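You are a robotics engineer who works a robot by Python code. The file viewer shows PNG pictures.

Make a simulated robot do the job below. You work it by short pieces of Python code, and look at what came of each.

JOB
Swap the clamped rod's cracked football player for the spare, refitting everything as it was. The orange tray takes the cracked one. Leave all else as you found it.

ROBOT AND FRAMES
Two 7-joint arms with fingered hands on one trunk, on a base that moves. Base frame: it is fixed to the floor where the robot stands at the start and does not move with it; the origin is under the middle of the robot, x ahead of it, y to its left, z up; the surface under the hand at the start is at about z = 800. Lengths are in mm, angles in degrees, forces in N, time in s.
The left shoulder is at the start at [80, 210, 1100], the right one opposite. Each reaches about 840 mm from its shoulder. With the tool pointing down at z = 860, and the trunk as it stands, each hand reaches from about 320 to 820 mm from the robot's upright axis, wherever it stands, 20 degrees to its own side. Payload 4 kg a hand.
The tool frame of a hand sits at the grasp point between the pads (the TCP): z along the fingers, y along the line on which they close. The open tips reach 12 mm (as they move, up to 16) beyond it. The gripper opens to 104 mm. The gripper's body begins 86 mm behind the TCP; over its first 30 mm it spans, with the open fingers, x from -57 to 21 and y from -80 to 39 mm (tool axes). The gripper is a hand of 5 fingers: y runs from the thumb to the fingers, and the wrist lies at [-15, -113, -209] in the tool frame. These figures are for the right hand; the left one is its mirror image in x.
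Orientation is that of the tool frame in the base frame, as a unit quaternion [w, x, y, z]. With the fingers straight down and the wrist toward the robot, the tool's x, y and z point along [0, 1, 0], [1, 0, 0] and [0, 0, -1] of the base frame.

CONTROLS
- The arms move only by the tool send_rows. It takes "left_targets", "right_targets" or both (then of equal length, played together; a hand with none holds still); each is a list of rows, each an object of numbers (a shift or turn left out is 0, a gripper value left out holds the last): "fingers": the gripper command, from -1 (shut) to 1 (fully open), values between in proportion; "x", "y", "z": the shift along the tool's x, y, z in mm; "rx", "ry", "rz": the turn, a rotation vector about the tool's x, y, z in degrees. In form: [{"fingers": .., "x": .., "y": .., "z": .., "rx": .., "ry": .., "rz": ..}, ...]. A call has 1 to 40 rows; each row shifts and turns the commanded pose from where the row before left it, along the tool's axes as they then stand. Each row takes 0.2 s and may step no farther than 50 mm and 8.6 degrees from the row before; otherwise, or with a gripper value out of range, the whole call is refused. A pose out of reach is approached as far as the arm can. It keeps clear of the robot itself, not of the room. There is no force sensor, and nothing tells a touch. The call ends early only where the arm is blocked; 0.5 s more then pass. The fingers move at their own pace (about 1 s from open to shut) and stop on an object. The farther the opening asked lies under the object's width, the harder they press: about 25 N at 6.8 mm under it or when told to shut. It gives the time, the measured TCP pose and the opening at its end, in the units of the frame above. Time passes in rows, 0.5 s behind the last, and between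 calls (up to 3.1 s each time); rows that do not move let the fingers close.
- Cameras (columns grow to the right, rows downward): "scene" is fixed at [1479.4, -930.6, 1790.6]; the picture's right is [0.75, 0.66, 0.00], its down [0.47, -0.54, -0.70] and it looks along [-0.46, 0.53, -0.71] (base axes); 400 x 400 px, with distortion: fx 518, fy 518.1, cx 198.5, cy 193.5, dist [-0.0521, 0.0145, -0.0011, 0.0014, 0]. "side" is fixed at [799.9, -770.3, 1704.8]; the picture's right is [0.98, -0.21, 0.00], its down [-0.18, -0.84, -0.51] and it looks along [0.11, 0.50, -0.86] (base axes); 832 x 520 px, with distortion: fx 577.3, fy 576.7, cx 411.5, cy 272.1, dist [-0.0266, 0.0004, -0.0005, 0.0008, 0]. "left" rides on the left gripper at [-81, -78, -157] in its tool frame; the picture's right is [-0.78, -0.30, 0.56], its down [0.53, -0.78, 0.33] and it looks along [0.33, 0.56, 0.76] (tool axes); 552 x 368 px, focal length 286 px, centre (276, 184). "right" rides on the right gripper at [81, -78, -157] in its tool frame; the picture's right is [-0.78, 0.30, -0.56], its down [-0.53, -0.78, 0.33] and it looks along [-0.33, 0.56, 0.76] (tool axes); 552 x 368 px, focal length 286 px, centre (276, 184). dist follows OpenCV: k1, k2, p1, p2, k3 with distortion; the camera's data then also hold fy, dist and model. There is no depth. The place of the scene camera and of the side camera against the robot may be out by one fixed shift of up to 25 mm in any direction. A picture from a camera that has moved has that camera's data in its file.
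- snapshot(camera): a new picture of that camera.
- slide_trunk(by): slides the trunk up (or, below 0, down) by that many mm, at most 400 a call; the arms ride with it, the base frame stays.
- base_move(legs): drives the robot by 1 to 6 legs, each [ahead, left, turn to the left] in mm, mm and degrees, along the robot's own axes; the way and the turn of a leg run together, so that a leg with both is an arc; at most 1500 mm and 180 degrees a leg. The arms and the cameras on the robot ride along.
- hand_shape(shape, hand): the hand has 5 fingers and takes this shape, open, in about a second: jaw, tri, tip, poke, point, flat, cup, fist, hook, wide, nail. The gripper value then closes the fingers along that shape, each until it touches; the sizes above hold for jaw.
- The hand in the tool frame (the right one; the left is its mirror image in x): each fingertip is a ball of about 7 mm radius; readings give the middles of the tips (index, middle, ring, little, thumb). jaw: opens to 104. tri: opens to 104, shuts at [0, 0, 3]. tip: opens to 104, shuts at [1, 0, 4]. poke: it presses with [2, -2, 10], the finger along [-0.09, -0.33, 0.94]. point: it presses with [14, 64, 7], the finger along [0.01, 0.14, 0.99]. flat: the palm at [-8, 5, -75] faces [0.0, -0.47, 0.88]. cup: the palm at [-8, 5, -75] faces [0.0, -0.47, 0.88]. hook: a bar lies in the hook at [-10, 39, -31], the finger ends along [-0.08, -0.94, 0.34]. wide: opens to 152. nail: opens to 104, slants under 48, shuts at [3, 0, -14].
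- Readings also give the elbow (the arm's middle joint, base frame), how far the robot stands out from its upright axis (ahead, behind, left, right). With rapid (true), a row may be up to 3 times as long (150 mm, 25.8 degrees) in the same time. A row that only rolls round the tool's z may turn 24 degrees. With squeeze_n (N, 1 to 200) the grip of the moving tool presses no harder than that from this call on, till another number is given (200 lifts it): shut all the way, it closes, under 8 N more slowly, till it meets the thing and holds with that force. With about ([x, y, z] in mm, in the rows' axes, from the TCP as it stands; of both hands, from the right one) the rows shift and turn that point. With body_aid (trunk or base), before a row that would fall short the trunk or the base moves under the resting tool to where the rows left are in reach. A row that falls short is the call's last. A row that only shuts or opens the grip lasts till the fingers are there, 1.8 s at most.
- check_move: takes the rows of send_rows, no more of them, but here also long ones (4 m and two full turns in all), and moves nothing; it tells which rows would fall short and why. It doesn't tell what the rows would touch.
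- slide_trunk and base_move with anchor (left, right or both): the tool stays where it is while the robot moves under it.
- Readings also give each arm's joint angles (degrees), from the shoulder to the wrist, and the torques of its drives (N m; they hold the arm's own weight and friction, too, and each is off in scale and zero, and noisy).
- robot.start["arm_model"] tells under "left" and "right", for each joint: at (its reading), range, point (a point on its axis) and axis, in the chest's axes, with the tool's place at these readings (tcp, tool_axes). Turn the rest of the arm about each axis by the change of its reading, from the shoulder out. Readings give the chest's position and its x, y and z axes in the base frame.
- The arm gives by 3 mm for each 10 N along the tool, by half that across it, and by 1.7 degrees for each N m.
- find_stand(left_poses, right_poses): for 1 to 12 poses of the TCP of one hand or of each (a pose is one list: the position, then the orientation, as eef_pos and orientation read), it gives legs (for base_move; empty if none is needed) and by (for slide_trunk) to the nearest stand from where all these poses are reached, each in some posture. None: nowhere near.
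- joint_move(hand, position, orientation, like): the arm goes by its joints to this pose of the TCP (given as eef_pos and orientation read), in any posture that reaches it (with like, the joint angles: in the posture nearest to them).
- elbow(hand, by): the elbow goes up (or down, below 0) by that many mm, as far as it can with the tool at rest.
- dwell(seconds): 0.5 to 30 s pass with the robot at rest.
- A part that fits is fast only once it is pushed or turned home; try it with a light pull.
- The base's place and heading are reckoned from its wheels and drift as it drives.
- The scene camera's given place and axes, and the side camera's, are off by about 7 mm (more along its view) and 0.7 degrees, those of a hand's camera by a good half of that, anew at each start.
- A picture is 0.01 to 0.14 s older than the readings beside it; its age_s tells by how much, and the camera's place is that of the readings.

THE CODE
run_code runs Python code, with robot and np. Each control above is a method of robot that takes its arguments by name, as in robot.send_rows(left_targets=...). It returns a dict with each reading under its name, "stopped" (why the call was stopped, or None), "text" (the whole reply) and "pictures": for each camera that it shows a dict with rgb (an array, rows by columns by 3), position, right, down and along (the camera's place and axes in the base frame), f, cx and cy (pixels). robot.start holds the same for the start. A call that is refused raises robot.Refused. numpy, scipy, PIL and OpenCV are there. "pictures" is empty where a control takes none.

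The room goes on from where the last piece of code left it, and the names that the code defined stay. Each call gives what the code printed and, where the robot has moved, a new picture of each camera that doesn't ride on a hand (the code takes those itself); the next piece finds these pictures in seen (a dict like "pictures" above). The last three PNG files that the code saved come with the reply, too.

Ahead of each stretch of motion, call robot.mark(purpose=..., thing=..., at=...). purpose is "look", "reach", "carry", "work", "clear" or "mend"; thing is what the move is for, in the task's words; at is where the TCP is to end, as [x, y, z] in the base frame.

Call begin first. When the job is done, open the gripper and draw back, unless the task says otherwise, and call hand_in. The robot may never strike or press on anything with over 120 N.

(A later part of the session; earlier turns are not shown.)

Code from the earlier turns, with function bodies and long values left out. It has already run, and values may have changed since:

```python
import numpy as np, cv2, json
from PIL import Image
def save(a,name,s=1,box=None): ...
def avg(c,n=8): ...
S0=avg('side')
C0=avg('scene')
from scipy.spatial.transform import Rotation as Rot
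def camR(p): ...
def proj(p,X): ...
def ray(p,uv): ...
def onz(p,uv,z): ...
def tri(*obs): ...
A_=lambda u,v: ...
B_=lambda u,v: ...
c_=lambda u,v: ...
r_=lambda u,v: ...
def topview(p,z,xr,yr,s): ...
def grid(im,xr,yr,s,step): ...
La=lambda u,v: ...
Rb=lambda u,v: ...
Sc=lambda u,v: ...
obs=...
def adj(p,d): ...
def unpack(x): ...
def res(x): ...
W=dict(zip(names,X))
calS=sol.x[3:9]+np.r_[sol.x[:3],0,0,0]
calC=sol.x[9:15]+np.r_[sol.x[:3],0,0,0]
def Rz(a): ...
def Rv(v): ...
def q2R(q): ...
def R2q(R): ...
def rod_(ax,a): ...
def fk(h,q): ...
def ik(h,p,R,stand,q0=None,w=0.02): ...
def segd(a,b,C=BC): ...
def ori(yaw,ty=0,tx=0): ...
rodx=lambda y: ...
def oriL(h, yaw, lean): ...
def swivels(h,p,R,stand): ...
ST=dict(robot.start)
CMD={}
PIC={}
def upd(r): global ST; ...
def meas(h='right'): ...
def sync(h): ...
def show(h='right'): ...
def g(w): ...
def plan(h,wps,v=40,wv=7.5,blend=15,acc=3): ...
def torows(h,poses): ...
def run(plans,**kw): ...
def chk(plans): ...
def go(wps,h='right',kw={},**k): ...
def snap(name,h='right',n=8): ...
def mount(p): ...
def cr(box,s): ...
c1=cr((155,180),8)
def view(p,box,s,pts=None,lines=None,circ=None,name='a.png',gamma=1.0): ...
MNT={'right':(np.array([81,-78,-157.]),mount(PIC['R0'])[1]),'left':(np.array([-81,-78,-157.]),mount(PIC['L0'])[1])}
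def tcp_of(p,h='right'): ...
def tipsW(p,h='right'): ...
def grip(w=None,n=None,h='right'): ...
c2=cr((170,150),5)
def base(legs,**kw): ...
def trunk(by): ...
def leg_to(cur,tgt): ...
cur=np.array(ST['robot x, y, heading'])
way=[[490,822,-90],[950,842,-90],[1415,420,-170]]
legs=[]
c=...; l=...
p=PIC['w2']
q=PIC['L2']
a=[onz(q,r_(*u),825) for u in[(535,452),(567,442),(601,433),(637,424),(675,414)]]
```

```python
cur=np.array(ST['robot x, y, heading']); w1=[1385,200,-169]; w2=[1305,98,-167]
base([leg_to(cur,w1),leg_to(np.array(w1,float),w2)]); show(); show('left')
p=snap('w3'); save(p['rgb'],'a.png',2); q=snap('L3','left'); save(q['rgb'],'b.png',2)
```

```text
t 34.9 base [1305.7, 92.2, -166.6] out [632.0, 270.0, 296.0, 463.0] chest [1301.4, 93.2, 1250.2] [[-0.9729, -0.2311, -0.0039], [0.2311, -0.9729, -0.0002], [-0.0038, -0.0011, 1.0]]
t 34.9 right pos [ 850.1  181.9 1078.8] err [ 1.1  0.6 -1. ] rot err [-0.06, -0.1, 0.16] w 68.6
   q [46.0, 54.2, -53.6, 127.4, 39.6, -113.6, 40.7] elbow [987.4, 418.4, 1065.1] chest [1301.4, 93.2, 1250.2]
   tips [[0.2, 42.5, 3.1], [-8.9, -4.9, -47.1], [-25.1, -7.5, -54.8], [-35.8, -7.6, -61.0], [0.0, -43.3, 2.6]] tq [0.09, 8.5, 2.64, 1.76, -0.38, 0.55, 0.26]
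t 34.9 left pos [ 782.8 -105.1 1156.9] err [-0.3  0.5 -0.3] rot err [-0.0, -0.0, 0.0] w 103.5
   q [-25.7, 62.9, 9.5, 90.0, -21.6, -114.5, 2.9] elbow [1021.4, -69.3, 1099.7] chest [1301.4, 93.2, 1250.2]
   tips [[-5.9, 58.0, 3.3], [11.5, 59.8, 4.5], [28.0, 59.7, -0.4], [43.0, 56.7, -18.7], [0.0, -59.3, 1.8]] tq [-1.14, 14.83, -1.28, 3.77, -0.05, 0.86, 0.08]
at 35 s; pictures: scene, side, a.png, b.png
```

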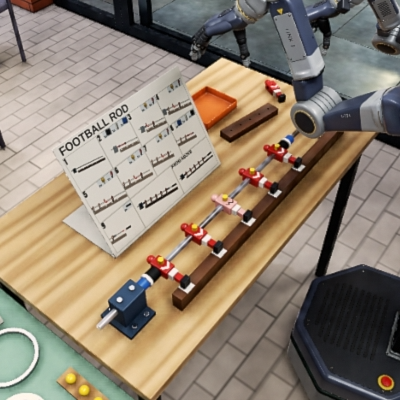

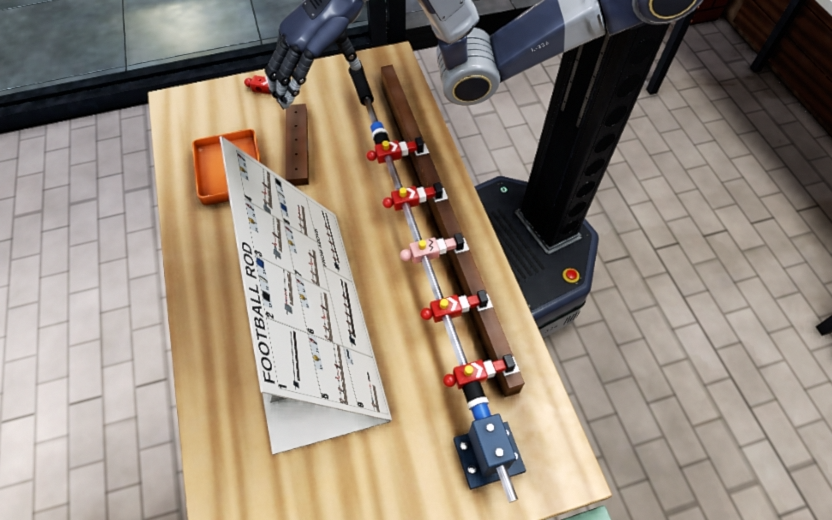

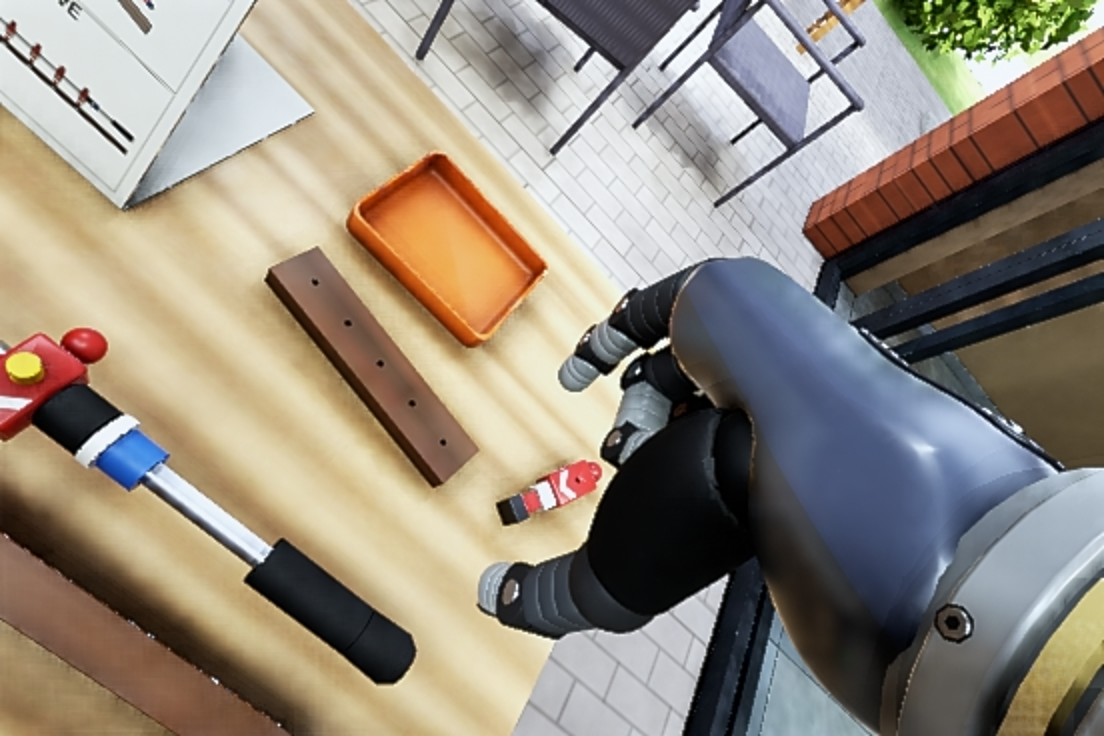

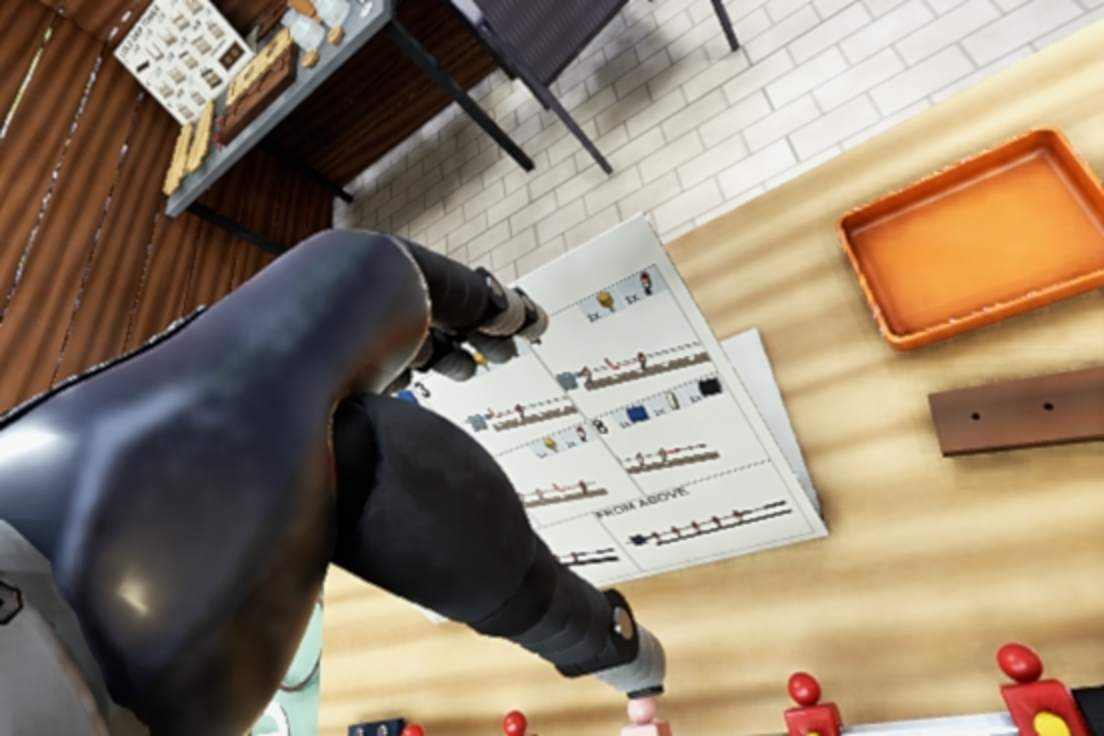

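```python
from scipy.ndimage import map_coordinates, gaussian_filter
# ---------- primitives: ('cyl',c0,c1,r) ('box',centre,R,half) ('sph',c,r) ('circ',c,n,r) ('seg',a,b)
def perp(ax):
    a=np.cross(ax,[0.3,0.2,0.93] if abs(ax[2])<.8 else [1.,0.1,0]); a/=np.linalg.norm(a); return a,np.cross(ax,a)
def curves(pr,C):
    k=pr[0]; N=pr[-1]
    if k=='sph':
        c,r=pr[1:3]; d=c-C; D=np.linalg.norm(d); d=d/D; a,b=perp(d); t=np.linspace(0,2*np.pi,N,endpoint=False)[:,None]
        return c-d*r*r/D+r*np.sqrt(1-r*r/D/D)*(np.cos(t)*a+np.sin(t)*b), -np.sin(t)*a+np.cos(t)*b
    if k=='circ':
        c,n,r=pr[1:4]; a,b=perp(n); t=np.linspace(0,2*np.pi,N,endpoint=False)[:,None]
        return c+r*(np.cos(t)*a+np.sin(t)*b), -np.sin(t)*a+np.cos(t)*b
    if k=='seg':
        a,b=pr[1:3]; t=((np.arange(N)+.5)/N)[:,None]; return a+(b-a)*t, np.tile((b-a)/np.linalg.norm(b-a),(N,1))
    if k=='cyl':
        c0,c1,r,nc=pr[1:5]; ax=(c1-c0)/np.linalg.norm(c1-c0); v=C-c0; v=v-(v@ax)*ax; D=np.linalg.norm(v); v=v/D; w=np.cross(ax,v)
        cs_=min(r/D,.99); sn=np.sqrt(1-cs_**2); t=((np.arange(N)+.5)/N)[:,None]; Ps=[];Ts=[]
        for sg in(1,-1): Ps.append(c0+(c1-c0)*t+r*(cs_*v+sg*sn*w)); Ts.append(np.tile(ax,(N,1)))
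        if nc:
            for c in(c0,c1):
                p_,t_=curves(('circ',c,ax,r,nc),C); Ps.append(p_);Ts.append(t_)
        return np.vstack(Ps),np.vstack(Ts)
    if k=='box':
        c,R,hf,rr=pr[1:5]; Ps=[];Ts=[]; Cl=R.T@(C-c)
        for i in range(3):
            j,l=(i+1)%3,(i+2)%3; n=N[i]; t=((np.arange(n)+.5)/n*2-1)*(hf[i]-rr-.5)
            for sj in(1,-1):
                for sl in(1,-1):
                    v=np.array([Cl[j]-sj*hf[j],Cl[l]-sl*hf[l]]); v/=np.linalg.norm(v); m=np.array([-v[1],v[0]])
                    if m[0]*sj+m[1]*sl<0: m=-m
                    sil=(v[0]*sj>0)!=(v[1]*sl>0)
                    if not sil: m=np.array([sj,sl])*.707
                    q=np.zeros((n,3)); q[:,i]=t; q[:,j]=sj*(hf[j]-rr)+rr*m[0]; q[:,l]=sl*(hf[l]-rr)+rr*m[1]
                    Ps.append(q@R.T+c); Ts.append(np.tile(R[:,i]*(1 if sil or rr<0.6 else 0),(n,1)))
        return np.vstack(Ps),np.vstack(Ts)
def inside(pr,X,tol=0.25):
    k=pr[0]
    if k=='sph': return np.linalg.norm(X-pr[1],axis=-1)<pr[2]-tol
    if k=='cyl':
        c0,c1,r=pr[1:4]; L=np.linalg.norm(c1-c0); ax=(c1-c0)/L; d=X-c0; t=d@ax
        return (t>tol)&(t<L-tol)&((d*d).sum(-1)-t*t<(r-tol)**2)
    if k=='box':
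        c,R,hf,rr=pr[1:5]; q=np.abs((X-c)@R)-(hf-rr)
        return np.linalg.norm(np.maximum(q,0),axis=-1)+np.minimum(q.max(-1),0)-rr<-tol
    return np.zeros(X.shape[:-1],bool)
def handmask(p):
    m=np.zeros(p['rgb'].shape[:2],np.uint8)
    if 'tips' not in p: return m
    h=p.get('hand','right'); t,R=tcp_of(p,h); tp=p['tips']
    fl=(lambda q:q) if h=='right' else (lambda q:[(551-u,v) for u,v in q])
    cv2.fillPoly(m,[np.array(fl([(333,150),(345,128),(380,125),(440,160),(552,228),(552,368),(385,368),(372,280),(322,303),(298,300),(288,275),(294,245),(304,225),(300,195),(322,175)]),np.int32)],1)
    for i,knee,r1,r2 in([(0,(340,152),13,17),(4,(315,275),17,25)]+([(1,(345,175),12,15),(2,(350,190),12,15)] if tp[1][2]>-15 else [])):
        u=proj(p,tp[i]@R.T+t)[0]+[0,-3]; kn=np.array(fl([knee])[0],float)
        mid=(u+kn)/2+([0,-8] if i==0 else [0,10] if i==4 else [0,0])
        for a,b,ra,rb in((u,mid,r1,(r1+r2)/2),(mid,kn,(r1+r2)/2,r2)):
            for s in np.linspace(0,1,12): cv2.circle(m,tuple(int(x) for x in a+(b-a)*s),int(ra+(rb-ra)*s),1,-1)
    return m
def edges(p,cam,prims,rng=3.0,minG=6,occ=()):
    if 'sm' not in p: p['sm']=gaussian_filter(p['rgb'].astype(np.float32),(.6,.6,0)); 
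    if 'mask' not in p: p['mask']=handmask(p)
    C=cam['position']; out={}; H,Wd=p['mask'].shape; allp=list(prims.values())+list(occ)
    ts=np.r_[np.linspace(.8,12,15),np.linspace(14,150,60)]; o=np.arange(-rng-1,rng+1.01,.25)
    for nm,pr in prims.items():
        X,T=curves(pr,C); z=(X-C)@cam['along']; uv=proj(cam,X); tt=proj(cam,X+.05*T)-uv; ln=np.linalg.norm(tt,axis=1)
        ok=(z>30)&(ln>.25*.05*cam['f']/np.maximum(z,1))&(uv[:,0]>3)&(uv[:,0]<Wd-4)&(uv[:,1]>3)&(uv[:,1]<H-4)
        i=np.where(ok)[0]; i=i[p['mask'][np.round(uv[i,1]).astype(int),np.round(uv[i,0]).astype(int)]==0]
        if not len(i): continue
        d=C-X[i]; d/=np.linalg.norm(d,axis=1)[:,None]; S=X[i][:,None]+d[:,None]*ts[None,:,None]; hid=np.zeros(len(i),bool)
        for q in allp: hid|=inside(q,S).any(1)
        i=i[~hid]
        if not len(i): continue
        t_=tt[i]/ln[i][:,None]; n_=np.stack([-t_[:,1],t_[:,0]],1)
        G=0
        for w in(-.8,0,.8):
            Q=uv[i][:,None]+w*t_[:,None]+o[None,:,None]*n_[:,None]
            G=G+np.stack([map_coordinates(p['sm'][...,c],[Q[...,1],Q[...,0]],order=1,mode='nearest') for c in range(3)],-1)/3
        gm=np.linalg.norm(G[:,4:]-G[:,:-4],axis=-1); oo=o[2:-2]
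        pk=(gm[:,1:-1]>=gm[:,:-2])&(gm[:,1:-1]>gm[:,2:])
        sc=np.where(pk,gm[:,1:-1]**.7*np.exp(-.5*(oo[1:-1]/(rng*.7))**2),0); j=sc.argmax(1)+1; ar=np.arange(len(i))
        st=gm[ar,j]; w_=np.clip(gm-.65*st[:,None],0,None)*(np.abs(oo[None]-oo[j][:,None])<=1.01); off=(w_*oo).sum(1)/np.maximum(w_.sum(1),1e-6)
        k=(sc.max(1)>0)&(st>minG)
        if k.any(): out[nm]=(i[k],uv[i][k]+off[k][:,None]*n_[k],n_[k],np.clip(st[k]/30,.3,1))
    return out
def draw(p,cam,prims,box,s,name='a.png',E=None,gamma=.75,occ=()):
    q=dict(cam); q['rgb']=p['rgb']; im=view(q,box,s,name=None,gamma=gamma); C=cam['position']; ts=np.r_[np.linspace(.8,12,15),np.linspace(14,150,60)]
    for nm,pr in prims.items():
        X,T=curves(pr,C); X=X[((X-C)@cam['along']>30)]
        if not len(X): continue
        d=C-X; d/=np.linalg.norm(d,axis=1)[:,None]; S=X[:,None]+d[:,None]*ts[None,:,None]; hid=np.zeros(len(X),bool)
        for q_ in list(prims.values())+list(occ): hid|=inside(q_,S).any(1)
        if hid.all(): continue
        for u in (proj(cam,X[~hid])+.5-box[:2])*s:
            if abs(u).max()<5000: cv2.circle(im,(int(u[0]),int(u[1])),1,(0,255,0),-1)
    if E:
        for nm,(i,uv,n,w) in E.items():
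            for u in (uv+.5-box[:2])*s: cv2.circle(im,(int(u[0]),int(u[1])),1,(255,0,255),-1)
    Image.fromarray(im).save(name)
# point fit for the world -> present frame shift
p=PIC['w3'];q=PIC['L3']; q['hand']='left'
for k in('L0','L1','L2'): PIC[k]['hand']='left'
hs=[onz(p,r_(*u),825) for u in[(315,282),(347,323),(380,363),(412,403),(443,442)]]; print(hs)
print('pin5',onz(p,r_(22,364),887),'head5',onz(p,r_(84,344),863),onz(q,r_(1019,662),863),'head4',onz(q,r_(803,689),863),'head2',onz(q,r_(515,724),863))
print(tri((p,r_(315,282)),(q,r_(975,415))),tri((p,r_(84,344)),(q,r_(1019,662))))
print('grip',onz(p,r_(262,560),863),onz(p,r_(400,668),863))
view(p,(0,150,230,368),5,name='a.png',gamma=.7)
```

```text
[array([718.3,  35.4, 825. ]), array([724.7,  73.6, 825. ]), array([729.9, 112.3, 825. ]), array([735.8, 151.2, 825. ]), array([741.8, 189.7, 825. ])]
pin5 [892.6  -0.6 887. ] head5 [863.3  -1.5 863. ] [863.4   5.  863. ] head4 [ 867.5 -116.4  863. ] head2 [ 875.1 -357.1  863. ]
(array([716.2,  39. , 828.3]), [4.7, 4.7]) (array([864.2,   3.5, 874.5]), [1.9, 1.9])
grip [888.9 147.4 863. ] [886.9 251.4 863. ]
at 35 s; pictures: a.png
```

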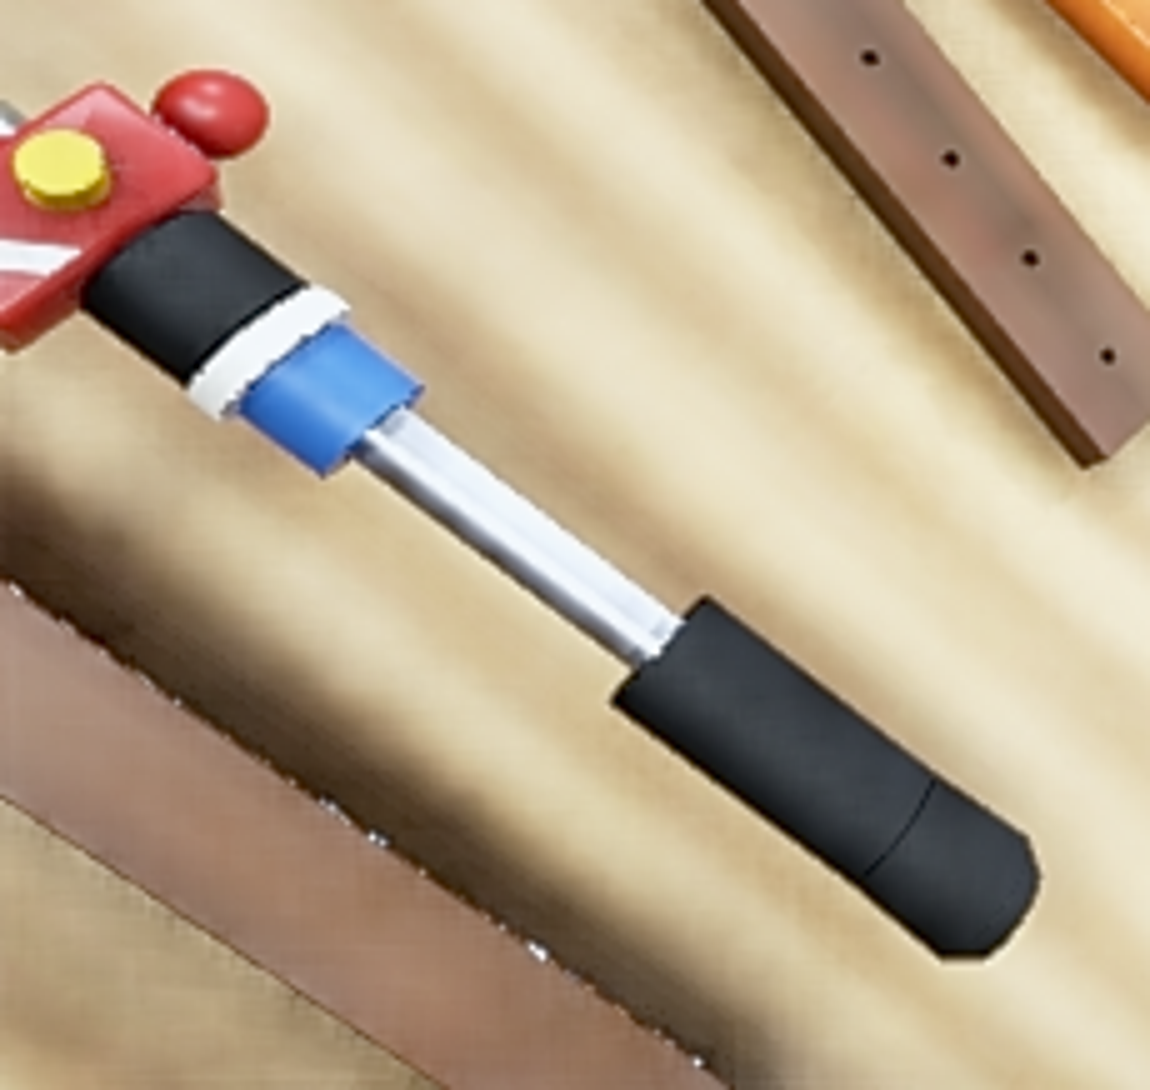

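```python
import time
TH={};SG={};MU={}
def par(k,v,s):
    TH[k]=float(v);MU[k]=float(v);SG[k]=s
def pars(pre,vs,ss):
    for i,v in enumerate(vs): par('%s%d'%(pre,i),v,ss[i] if hasattr(ss,'__len__') else ss)
V=lambda th,pre,n:np.array([th['%s%d'%(pre,i)] for i in range(n)])
def rv(v):
    v=np.radians(np.asarray(v,float)); a=np.linalg.norm(v); return np.eye(3) if a<1e-12 else rod_(v/a,a)
pars('O',[892.6,0,863],10); par('ryaw',2.0,2); par('rpit',0,.1); par('pitch',120,1)
for k,v,s in [('rr',7,1),('ts0',-19,2),('ts1',26.5,2),('ta',14,1),('tz',13,1),('hs',-29.5,2),('hr',11,1),('ss1',41,2),('sa',12,1.5),('sz',11,1.5),('ls1',62,3),('la',9,2),('lz',8,2),('fs1',75,3),('fa',11,2),('fz0',-12,2),('fz1',18,3),
  ('pr',7,1),('pz',24,2),('k0',14.3,1),('k1',42,2),('kr',15,1),('w1',50,2),('wr',17,1),('b1',70,2),('br',13,1),('g0',148,3),('g1',218,3),('g2',246,3),('gr',14.5,1),
  ('bl',105,3),('bw',18,2),('bh',25,2),('bp',40,.3),('rs0',58,4),('rs1',84,4),('rz',-13,3),('ra1',272,6),('tab',801,3),('prol',0,.5)]: par(k,v,s)
pars('B',[730,114,-8.5],10)
pars('mR',[0]*6,[3,3,3,.3,.3,.3]); pars('mL',[0]*6,[3,3,3,.3,.3,.3]); par('fR',0,.001); par('fL',0,.001)
def rodF(th): return V(th,'O',3), rv([0,0,th['ryaw']])@rv([th['rpit'],0,0])
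def player(th,o,R,pre,pin=False,n=1):
    L=lambda *v:o+R@np.array(v,float); P_={}
    bx=lambda s0,s1,a,z0,z1,rr,N:('box',L((s0+s1)/2,0,(z0+z1)/2),R,np.array([(s1-s0)/2,a,(z1-z0)/2]),rr,[int(x*n) for x in N])
    P_[pre+'t']=bx(th['ts0'],th['ts1'],th['ta'],-th['tz'],th['tz'],2.,(10,6,5))
    P_[pre+'h']=('sph',L(th['hs'],0,0),th['hr'],int(20*n))
    P_[pre+'s']=bx(th['ts1']-2,th['ss1'],th['sa'],-th['sz'],th['sz'],1.,(3,5,4))
    P_[pre+'l']=bx(th['ss1']-2,th['ls1']+2,th['la'],-th['lz'],th['lz'],1.,(5,1,1))
    P_[pre+'f']=bx(th['ls1'],th['fs1'],th['fa'],th['fz0'],th['fz1'],1.,(3,5,6))
    if pin: P_[pre+'p']=('cyl',L(0,0,th['tz']),L(0,0,th['pz']),th['pr'],int(14*n),3)
    return P_
def static(th):
    O,R=rodF(th); L=lambda *v:O+R@np.array(v,float); P_={}
    P_['rod']=('cyl',L(0,-500,0),L(0,th.get('rend',215),0),th['rr'],0,110)
    Rb_=rv([0,0,th['B2']]); Bc=np.array([th['B0'],th['B1'],th['tab']])
    P_['blk']=('box',Bc+[0,0,th['bh']/2],Rb_,np.array([th['bw'],th['bl'],th['bh']/2]),.5,(5,25,3))
    for i in range(5): P_['hole%d'%i]=('circ',Bc+Rb_@[0,(i-2)*th['bp'],th['bh']+.05],np.array([0,0,1.]),th.get('hrad',2.2),8)
    z0=th['tab']-O[2]
    P_['rail']=('box',L((th['rs0']+th['rs1'])/2,(th['ra1']-510)/2,(z0+th['rz'])/2),R,np.array([(th['rs1']-th['rs0'])/2,(th['ra1']+510)/2,(th['rz']-z0)/2]),.5,(4,70,4))
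    return P_
def onrod(th,which):
    O,R=rodF(th); L=lambda *v:O+R@np.array(v,float); P_={}
    for i in range(1,6):
        if 'P%d'%i in which: P_.update(player(th,L(0,(i-5)*th['pitch'],0),R@rv([0,th['prol'],0]),'P%d'%i,'pin%d'%i in which))
    if 'black' in which: P_['black']=('cyl',L(0,th['k0'],0),L(0,th['k1'],0),th['kr'],24,6)
    if 'white' in which: P_['white']=('cyl',L(0,th['k1'],0),L(0,th['w1'],0),th['wr'],24,2)
    if 'blue' in which: P_['blue']=('cyl',L(0,th['w1'],0),L(0,th['b1'],0),th['br'],24,5)
    if 'grip' in which: P_['grip']=('cyl',L(0,th['g0'],0),L(0,th['g2'],0),th['gr'],24,20)
    return P_
ALL=['P%d'%i for i in range(1,6)]+['pin%d'%i for i in range(1,6)]+['black','white','blue','grip']
VIEW={}
def addview(k,which,stand=None,extra=None,use_static=True,sp=.55,sr=.12):
    p=PIC[k]; VIEW[k]=dict(which=list(which),stand=stand,extra=extra,st=use_static)
    if 'tips' in p:
        h=p.get('hand','right'); t,R=tcp_of(p,h); ts=[t,p['tcp'][0]]; Rs=[R,p['tcp'][1]]
        if stand is None and 'cmd' in p and p.get('free',True): ts+=[p['cmd'][0]]*1; Rs+=[p['cmd'][1]]*1
        p['T']=(np.mean(ts,0),Rot.from_matrix(np.array(Rs)).mean().as_matrix())
        pars('n_'+k+'_',[0]*6,[sp]*3+[sr]*3)
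    if stand is not None and 'D%d_0'%stand not in TH: pars('D%d_'%stand,DR[stand],[15,15,1])
def tool(th,k):
    p=PIC[k]; t,R=p['T']; n=V(th,'n_'+k+'_',6); t=t+n[:3]; R=rv(n[3:])@R; s=VIEW[k]['stand']
    if s is not None:
        d=V(th,'D%d_'%s,3); Q=rv([0,0,d[2]]); c=np.array([800,100,0.]); t=Q@(t-c)+c+[d[0],d[1],0]; R=Q@R
    return t,R
def camtool(th,h='right'):
    m=V(th,'mR' if h=='right' else 'mL',6); return MNT[h][0]+m[:3], MNT[h][1]@rv(m[3:]).T
def camof(th,k):
    p=PIC[k]
    if 'tips' not in p:
        d=V(th,p['fix'],6); M=camR(p)@rv(d[3:]).T; q={a:p[a] for a in('f','fy','cx','cy','dist')}; q.update(position=p['position']+d[:3],right=M[0],down=M[1],along=M[2]); return q
    h=p.get('hand','right'); t,R=tool(th,k); c,M=camtool(th,h); M=M@R.T
    return dict(position=t+R@c,right=M[0],down=M[1],along=M[2],f=p['f']*(1+th['fR' if h=='right' else 'fL']),cx=275.5,cy=183.5)
def prims(th,k):
    v=VIEW[k]; P_=static(th) if v['st'] else {}; P_.update(onrod(th,v['which']))
    if v['extra']: P_.update(v['extra'](th,k))
    return P_
def flat(pr): return np.concatenate([np.ravel(x) for x in pr[1:-1]])
class Rec(dict):
    def __init__(s,d): super().__init__(d); s.used=set()
    def __getitem__(s,k): s.used.add(k); return dict.__getitem__(s,k)
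    def get(s,k,d=None):
        if k in s: s.used.add(k)
        return dict.get(s,k,d)
def fproj(cam,X):
    if 'dist' in cam: return proj(cam,X)
    c=(X-cam['position'])@np.array([cam['right'],cam['down'],cam['along']]).T
    return cam['f']*c[:,:2]/c[:,2:]+[cam['cx'],cam['cy']]
EDG={};PTS={}
def fit(views,free,rngs=(4,3,2,1.5),sig=.5,verbose=True,skip=()):
    free=[k for k in TH if any(k==f or (f.endswith('*') and k.startswith(f[:-1])) for f in free)] if free!='all' else list(TH)
    ix={k:i for i,k in enumerate(free)}
    for rng in rngs:
        H=np.diag([1/SG[k]**2 for k in free]); b=np.array([(MU[k]-TH[k])/SG[k]**2 for k in free]); st=[]
        for k in views:
            p=PIC[k]; rc=Rec(TH); cam=camof(rc,k); rp=Rec(TH); P_=prims(rp,k); C=cam['position']
            E=edges(p,cam,{a:b_ for a,b_ in P_.items() if a not in skip},max(rng,1.2),occ=[P_[a] for a in skip if a in P_]) if rng>0 else {}; EDG[k]=E
            cv=lambda PP,nm:curves(PP[nm],C)[0][E[nm][0]]
            ptsf=PTS.get(k,[])
            if not E and not ptsf: continue
            Xs={nm:cv(P_,nm) for nm in E}; px=lambda th:[np.repeat(f(th)[None],2,0) for f,_,_ in ptsf]
            X=np.vstack(list(Xs.values())+px(rp)); U=np.vstack([E[n][1] for n in E]+[np.array([u,u]) for _,u,_ in ptsf]); N=np.vstack([E[n][2] for n in E]+[np.eye(2)]*len(ptsf)); w=np.concatenate([E[n][3]/sig for n in E]+[[1/s,1/s] for _,_,s in ptsf])
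            r=((fproj(cam,X)-U)*N).sum(1); J=np.zeros((len(r),len(free)))
            for a in (rc.used|rp.used)&set(ix):
                th=dict(TH); e=SG[a]*.01; th[a]+=e; c2=camof(th,k) if a in rc.used else cam; X2=X
                if a in rp.used:
                    P2=prims(th,k); X2=np.vstack([Xs[nm] if np.array_equal(flat(P2[nm]),flat(P_[nm])) else cv(P2,nm) for nm in E]+px(th))
                J[:,ix[a]]=(((fproj(c2,X2)-U)*N).sum(1)-r)/e
            cth=max(.45,rng*.35) if rng>0 else 30; w2=w**2/(1+(r/cth)**2)
            if ptsf: w2[-2*len(ptsf):]=w[-2*len(ptsf):]**2/(1+(r[-2*len(ptsf):]/max(cth,3))**2)
            H+=J.T@(J*w2[:,None]); b-=J.T@(r*w2); st.append('%s:%d/%.2f'%(k,len(r),np.median(np.abs(r))))
        d=np.linalg.solve(H,b)
        for k in free: TH[k]+=d[ix[k]]
    if verbose: print(' '.join(st))
    sd=np.sqrt(np.diag(np.linalg.inv(H))); global SD; SD={k:sd[ix[k]] for k in free}
def rep(*pre):
    print(' '.join('%s=%.2f(%.2f)'%(k,TH[k],SD.get(k,0)) for k in TH if any(k==f or (f.endswith('*') and k.startswith(f[:-1])) for f in pre)))
def dv(k,box=(0,0,552,368),s=2.5,name='a.png',E=False,gamma=.75): draw(PIC[k],camof(TH,k),prims(TH,k),box,s,name,EDG.get(k) if E else None,gamma)
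DR={0:[-16,8,-2],1:[-14,8,-2],2:[-10,8,-1.5],3:[0,0,0]}
for k,s in [('L0',0),('sp5',1),('sp7',1),('w1',2),('w2',3),('L2',3),('w3',None),('L3',None)]: addview(k,ALL,s)
PIC['S0']=S0;PIC['C0']=C0;S0['fix']='cS';C0['fix']='cC'
def fixinit(p,cal):
    q=adj(p,cal); Q=Rz(-2.0); c=np.array([800,100,0.]); pos=Q@(q['position']-c)+c+[-18,6,0]; M=camR(q)@Q.T
    return list(pos-p['position'])+list(np.degrees(Rot.from_matrix(M.T@camR(p)).as_rotvec()))
pars('cS',fixinit(S0,calS),[15,15,15,.6,.6,1.5]); pars('cC',fixinit(C0,calC),[15,15,15,.6,.6,1.5]); addview('S0',ALL); addview('C0',ALL)
def fh(i): return lambda th:np.array([th['B0'],th['B1'],th['tab']])+rv([0,0,th['B2']])@[0,(i-2)*th['bp'],th['bh']]
def fr(i,s,z): return lambda th:rodF(th)[0]+rodF(th)[1]@[th[s] if s else 0,(i-5)*th['pitch'],th[z] if z else 0]
fpin=lambda i:fr(i,None,'pz'); fhead=lambda i:fr(i,'hs',None)
def HP(ids,us,f=r_): return [(fh(i),np.array(f(*u)),.5) for i,u in zip(ids,us)]
def PP(fn,ids,us,f=r_,s=1.): return [(fn(i),np.array(f(*u)),s) for i,u in zip(ids,us)]
I_=lambda u,v:(u,v)
PTS['w3']=HP(range(5),[(315,282),(347,323),(380,363),(412,403),(443,442)])+PP(fpin,[5],[(23,367)])+PP(fhead,[5],[(84,345)])
PTS['L3']=HP([0,1],[(975,415),(1049,406)])+PP(fhead,[5,4,2],[(1019,662),(803,689),(515,724)])
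PTS['L2']=HP(range(5),[(535,452),(567,442),(601,433),(637,424),(675,414)])+PP(fpin,[3,4],[(319,704),(400,675)])+PP(fhead,[3,4],[(336,669),(414,641)])
PTS['w2']=HP([4],[(175,33)])
PTS['w1']=HP([4,3,2,1,0],[(320,82),(363,92),(404,102),(442,111),(475,120)])
PTS['sp5']=HP([4,3,2],[(529,188),(561,242),(593,297)])
PTS['sp7']=HP([4],[(645,250)])+PP(fhead,[5,4,3],[(840,260),(909,322),(967,376)])+PP(fpin,[5,4,3],[(862,227),(931,292),(987,349)])
PTS['L0']=HP(range(5),[(931,794),(788,879),(657,956),(533,1028),(417,1098)],La)+PP(fhead,[5],[(735,268)],La)+PP(fpin,[5],[(647,155)],La)
PTS['S0']=HP(range(5),[obs['h%d'%i]['S'] for i in range(5)],I_)+PP(fpin,range(1,6),[obs['pin%d'%i]['S'] for i in range(1,6)],I_,.5)+PP(fhead,range(1,6),[obs['head%d'%i]['S'] for i in range(1,6)],I_,.5)
PTS['C0']=PP(fpin,range(1,6),[obs['pin%d'%i]['C'] for i in range(1,6)],I_,.5)+PP(fhead,range(1,6),[obs['head%d'%i]['C'] for i in range(1,6)],I_,.5)
t0=time.time(); fit(list(VIEW),'all',rngs=(0,0,0,0)); print(time.time()-t0)
rep('O*','ryaw','rpit','pitch','B*','bh','bp','tab','pz','hs','mR*','mL*','D*')
dv('w3');dv('L2',name='b.png')
```

```text
L0:14/0.13 sp5:6/0.17 sp7:14/0.22 w1:10/0.24 w2:2/0.06 L2:18/0.32 w3:14/0.09 L3:10/0.21 S0:30/0.05 C0:20/0.17
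4.555159091949463
O0=893.31(2.02) O1=1.06(2.02) O2=862.76(2.27) ryaw=2.00(0.26) rpit=0.00(0.09) pitch=119.74(0.51) hs=-29.54(0.43) pz=23.63(0.62) bh=24.51(1.80) bp=39.97(0.17) tab=799.90(2.26) B0=726.48(1.95) B1=116.12(1.96) B2=-8.51(0.31) mR0=-0.28(2.11) mR1=-2.62(2.12) mR2=-6.30(2.10) mR3=-0.26(0.20) mR4=-0.33(0.17) mR5=-0.12(0.21) mL0=2.73(2.12) mL1=2.43(2.16) mL2=5.23(2.11) mL3=0.09(0.22) mL4=0.17(0.18) mL5=-0.06(0.22) D0_0=-19.29(3.84) D0_1=6.44(3.92) D0_2=-2.29(0.38) D1_0=-18.81(3.66) D1_1=9.88(3.83) D1_2=-2.26(0.30) D2_0=-10.22(3.97) D2_1=13.95(3.63) D2_2=-1.37(0.53) D3_0=-3.51(1.76) D3_1=-1.78(1.74) D3_2=-0.01(0.29)
at 35 s; pictures: a.png, b.png
```

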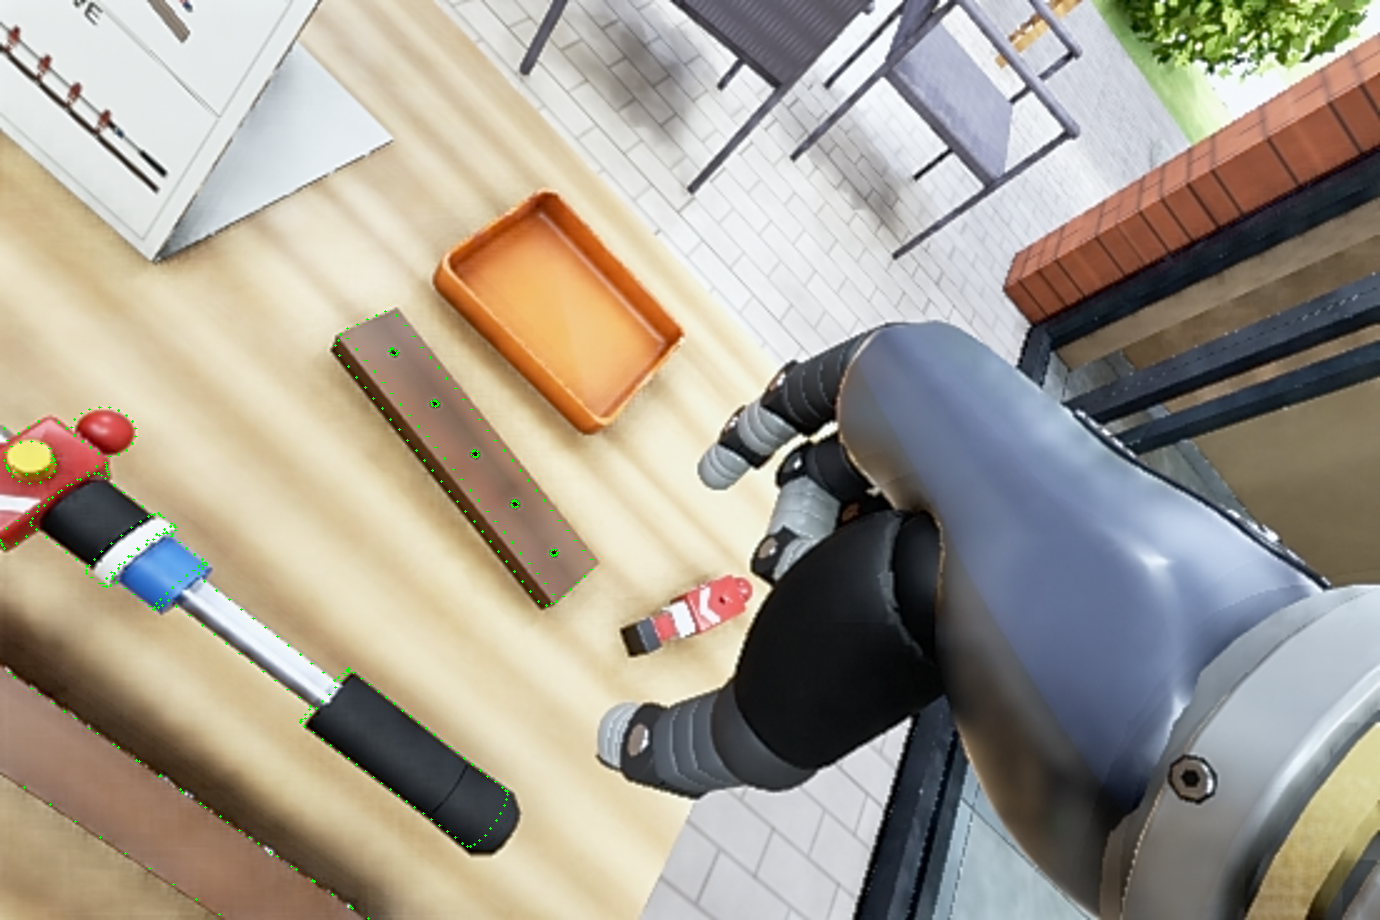

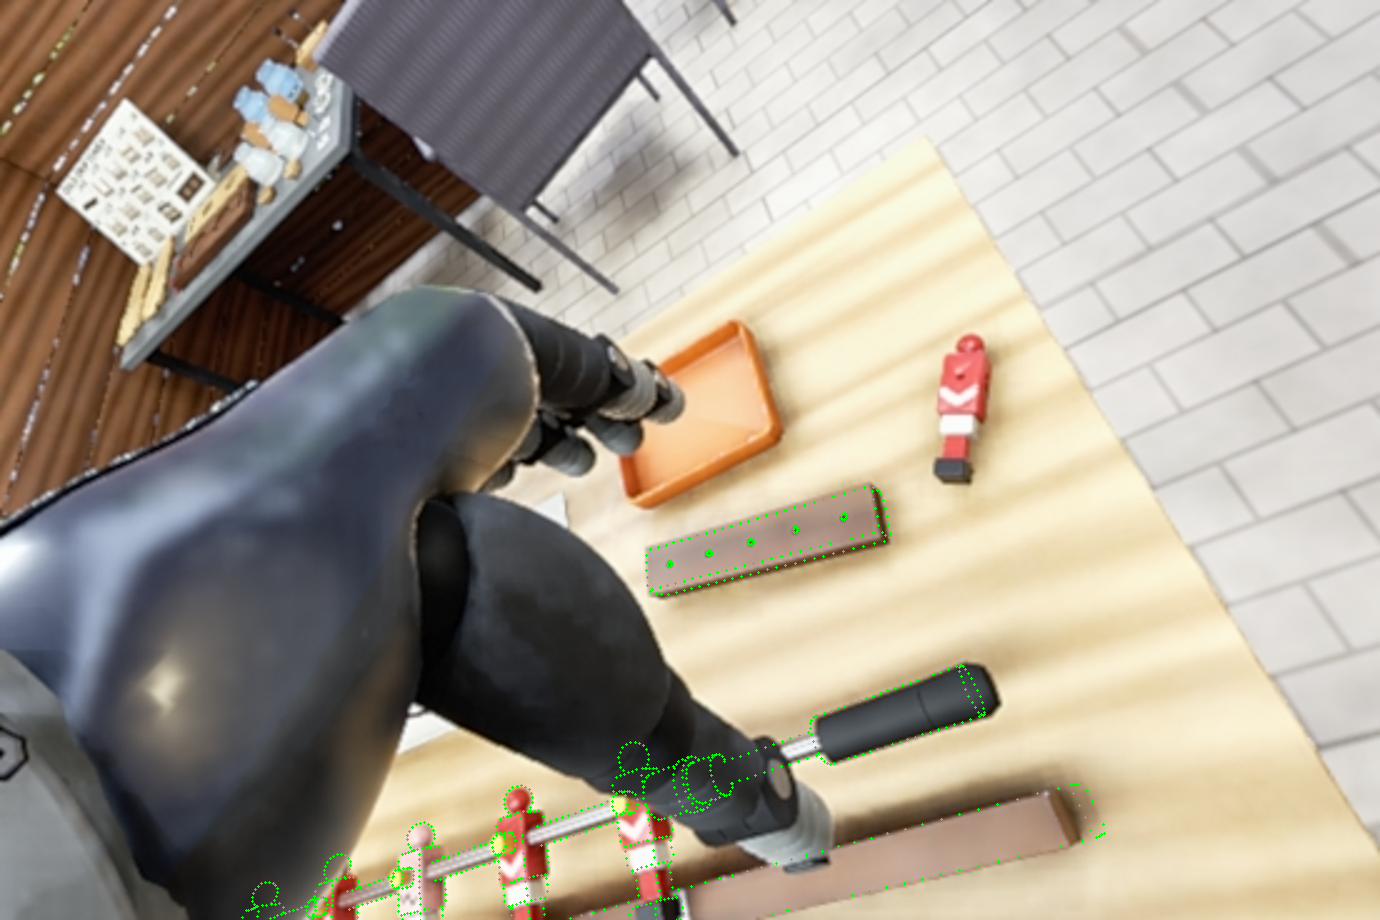

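```python
for k,v in(('ra1',258),('g2',252),('g0',150),('bw',19.5),('bl',105.5)): TH[k]=MU[k]=v
def lying(pre,name):
    def f(th,k): return player(th,np.array([th[pre+'0'],th[pre+'1'],th['tab']+th['tz']]),rv([0,0,th[pre+'2']]),name,n=1.5)
    return f
Q=Rz(-2.29); x=Q@(np.array([548,-408.5,0])-[800,100,0])+[800-19.3,106.4,0]
pars('Sa',[x[0],x[1],-80-2.3],[8,8,3])
Q=Rz(-2.26); x=Q@(np.array([702-16,290+8,0])-[800,100,0])+[800-18.8,109.9,0]
pars('Sb',[x[0],x[1],-26-2.3],[8,8,3])
for k in('R0','sp1b','sp2'): addview(k,[],0,lying('Sa','S'),use_static=False)
for k in('sp7','w1','w2','L2','w3'): VIEW[k]['extra']=lying('Sb','S')
addview('sp6',[],1,lying('Sb','S'))
fS=lambda pre,s,z:(lambda th:np.array([th[pre+'0'],th[pre+'1'],th['tab']+th['tz']])+rv([0,0,th[pre+'2']])@[th[s] if s else 0,0,th[z] if z else 0])
PTS['R0']=[(fS('Sa','hs',None),np.array(Rb(258,428)),.5),(fS('Sa',None,'tz'),np.array(Rb(446,471)),.5)]
PTS['sp1b']=[(fS('Sa','hs',None),np.array(c1(216,332)),.7),(fS('Sa',None,'tz'),np.array(c1(518,452)),.5)]
PTS['sp2']=[(fS('Sa','hs',None),np.array(c2(200,248)),.7),(fS('Sa',None,'tz'),np.array(c2(426,340)),.5)]
PTS['sp6']=[(fS('Sb','hs',None),np.array(c2(204,240)),.7),(fS('Sb',None,'tz'),np.array(c2(433,326)),.5)]
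PTS['w1']+=[(fS('Sb','hs',None),np.array(r_(177,169)),.7),(fS('Sb',None,'tz'),np.array(r_(190,131)),.7)]
PTS['L2']+=[(fS('Sb',None,'tz'),np.array(r_(768,298)),.7)]
t0=time.time(); fit(list(VIEW),'all',rngs=(0,0)); fit(list(VIEW),'all',rngs=(3,2.5,2,2,1.5,1.5)); print(time.time()-t0)
print(' '.join('%s=%.2f(%.2f)'%(k,TH[k],SD[k]) for k in TH if not k.startswith('n_')))
dv('w3',(0,110,320,368),4,E=True);dv('sp2',(170,150,370,320),5,name='b.png',E=True); dv('S0',(340,50,540,420),3.5,name='c.png')
```

```text
L0:14/0.12 sp5:6/0.10 sp7:14/0.17 w1:14/0.22 w2:2/0.11 L2:20/0.34 w3:14/0.15 L3:10/0.17 S0:30/0.09 C0:20/0.15 R0:4/0.11 sp1b:4/0.14 sp2:4/0.15 sp6:4/0.12
L0:478/0.23 sp5:353/0.16 sp7:1029/0.23 w1:486/0.17 w2:199/0.14 L2:616/0.21 w3:556/0.15 L3:217/0.19 S0:1277/0.20 C0:1223/0.15 R0:151/0.19 sp1b:123/0.25 sp2:96/0.25 sp6:94/0.16
59.85524010658264
O0=895.12(0.92) O1=-1.92(0.93) O2=863.05(1.70) ryaw=1.87(0.16) rpit=-0.02(0.04) pitch=119.10(0.06) rr=7.09(0.04) ts0=-19.33(0.08) ts1=27.46(0.09) ta=14.33(0.04) tz=12.63(0.07) hs=-29.01(0.08) hr=9.98(0.03) ss1=41.40(0.12) sa=10.68(0.08) sz=9.02(0.13) ls1=61.18(0.12) la=7.42(0.14) lz=6.56(0.21) fs1=73.62(0.11) fa=10.31(0.06) fz0=-11.61(0.18) fz1=12.53(0.14) pr=6.29(0.05) pz=25.16(0.11) k0=14.91(0.15) k1=42.53(0.11) kr=14.44(0.09) w1=51.16(0.12) wr=15.03(0.14) b1=73.00(0.14) br=12.68(0.10) g0=149.26(0.18) g1=218.00(3.00) g2=251.75(0.28) gr=14.57(0.05) bl=104.18(0.11) bw=22.02(0.05) bh=21.43(0.11) bp=39.68(0.06) rs0=57.50(0.08) rs1=84.31(0.10) rz=-13.37(0.12) ra1=257.29(0.28) tab=803.77(1.71) prol=-0.18(0.10) B0=729.76(0.98) B1=112.50(0.96) B2=-8.54(0.17) mR0=3.28(0.85) mR1=-3.88(0.83) mR2=-4.98(1.71) mR3=-0.32(0.06) mR4=-0.26(0.06) mR5=-0.14(0.15) mL0=5.70(1.04) mL1=1.88(1.10) mL2=7.39(1.73) mL3=0.08(0.09) mL4=0.14(0.08) mL5=-0.02(0.17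) fR=-0.00(0.00) fL=0.00(0.00) D0_0=-13.76(1.87) D0_1=1.04(2.13) D0_2=-2.27(0.17) D1_0=-11.81(1.90) D1_1=1.40(1.68) D1_2=-2.13(0.12) D2_0=-7.59(1.95) D2_1=5.58(1.89) D2_2=-1.76(0.16) D3_0=-3.47(1.23) D3_1=-4.18(0.83) D3_2=-0.09(0.12) cS0=-57.42(2.62) cS1=9.66(1.28) cS2=7.44(2.04) cS3=-0.45(0.07) cS4=-0.19(0.08) cS5=-2.50(0.16) cC0=-75.16(3.17) cC1=-14.90(2.13) cC2=0.62(2.46) cC3=-0.38(0.07) cC4=-0.38(0.08) cC5=-1.64(0.17) Sa0=515.04(2.05) Sa1=-394.62(1.84) Sa2=-82.54(0.26) Sb0=679.75(1.27) Sb1=306.65(1.03) Sb2=-28.31(0.18)
at 35 s; pictures: a.png, b.png, c.png
```

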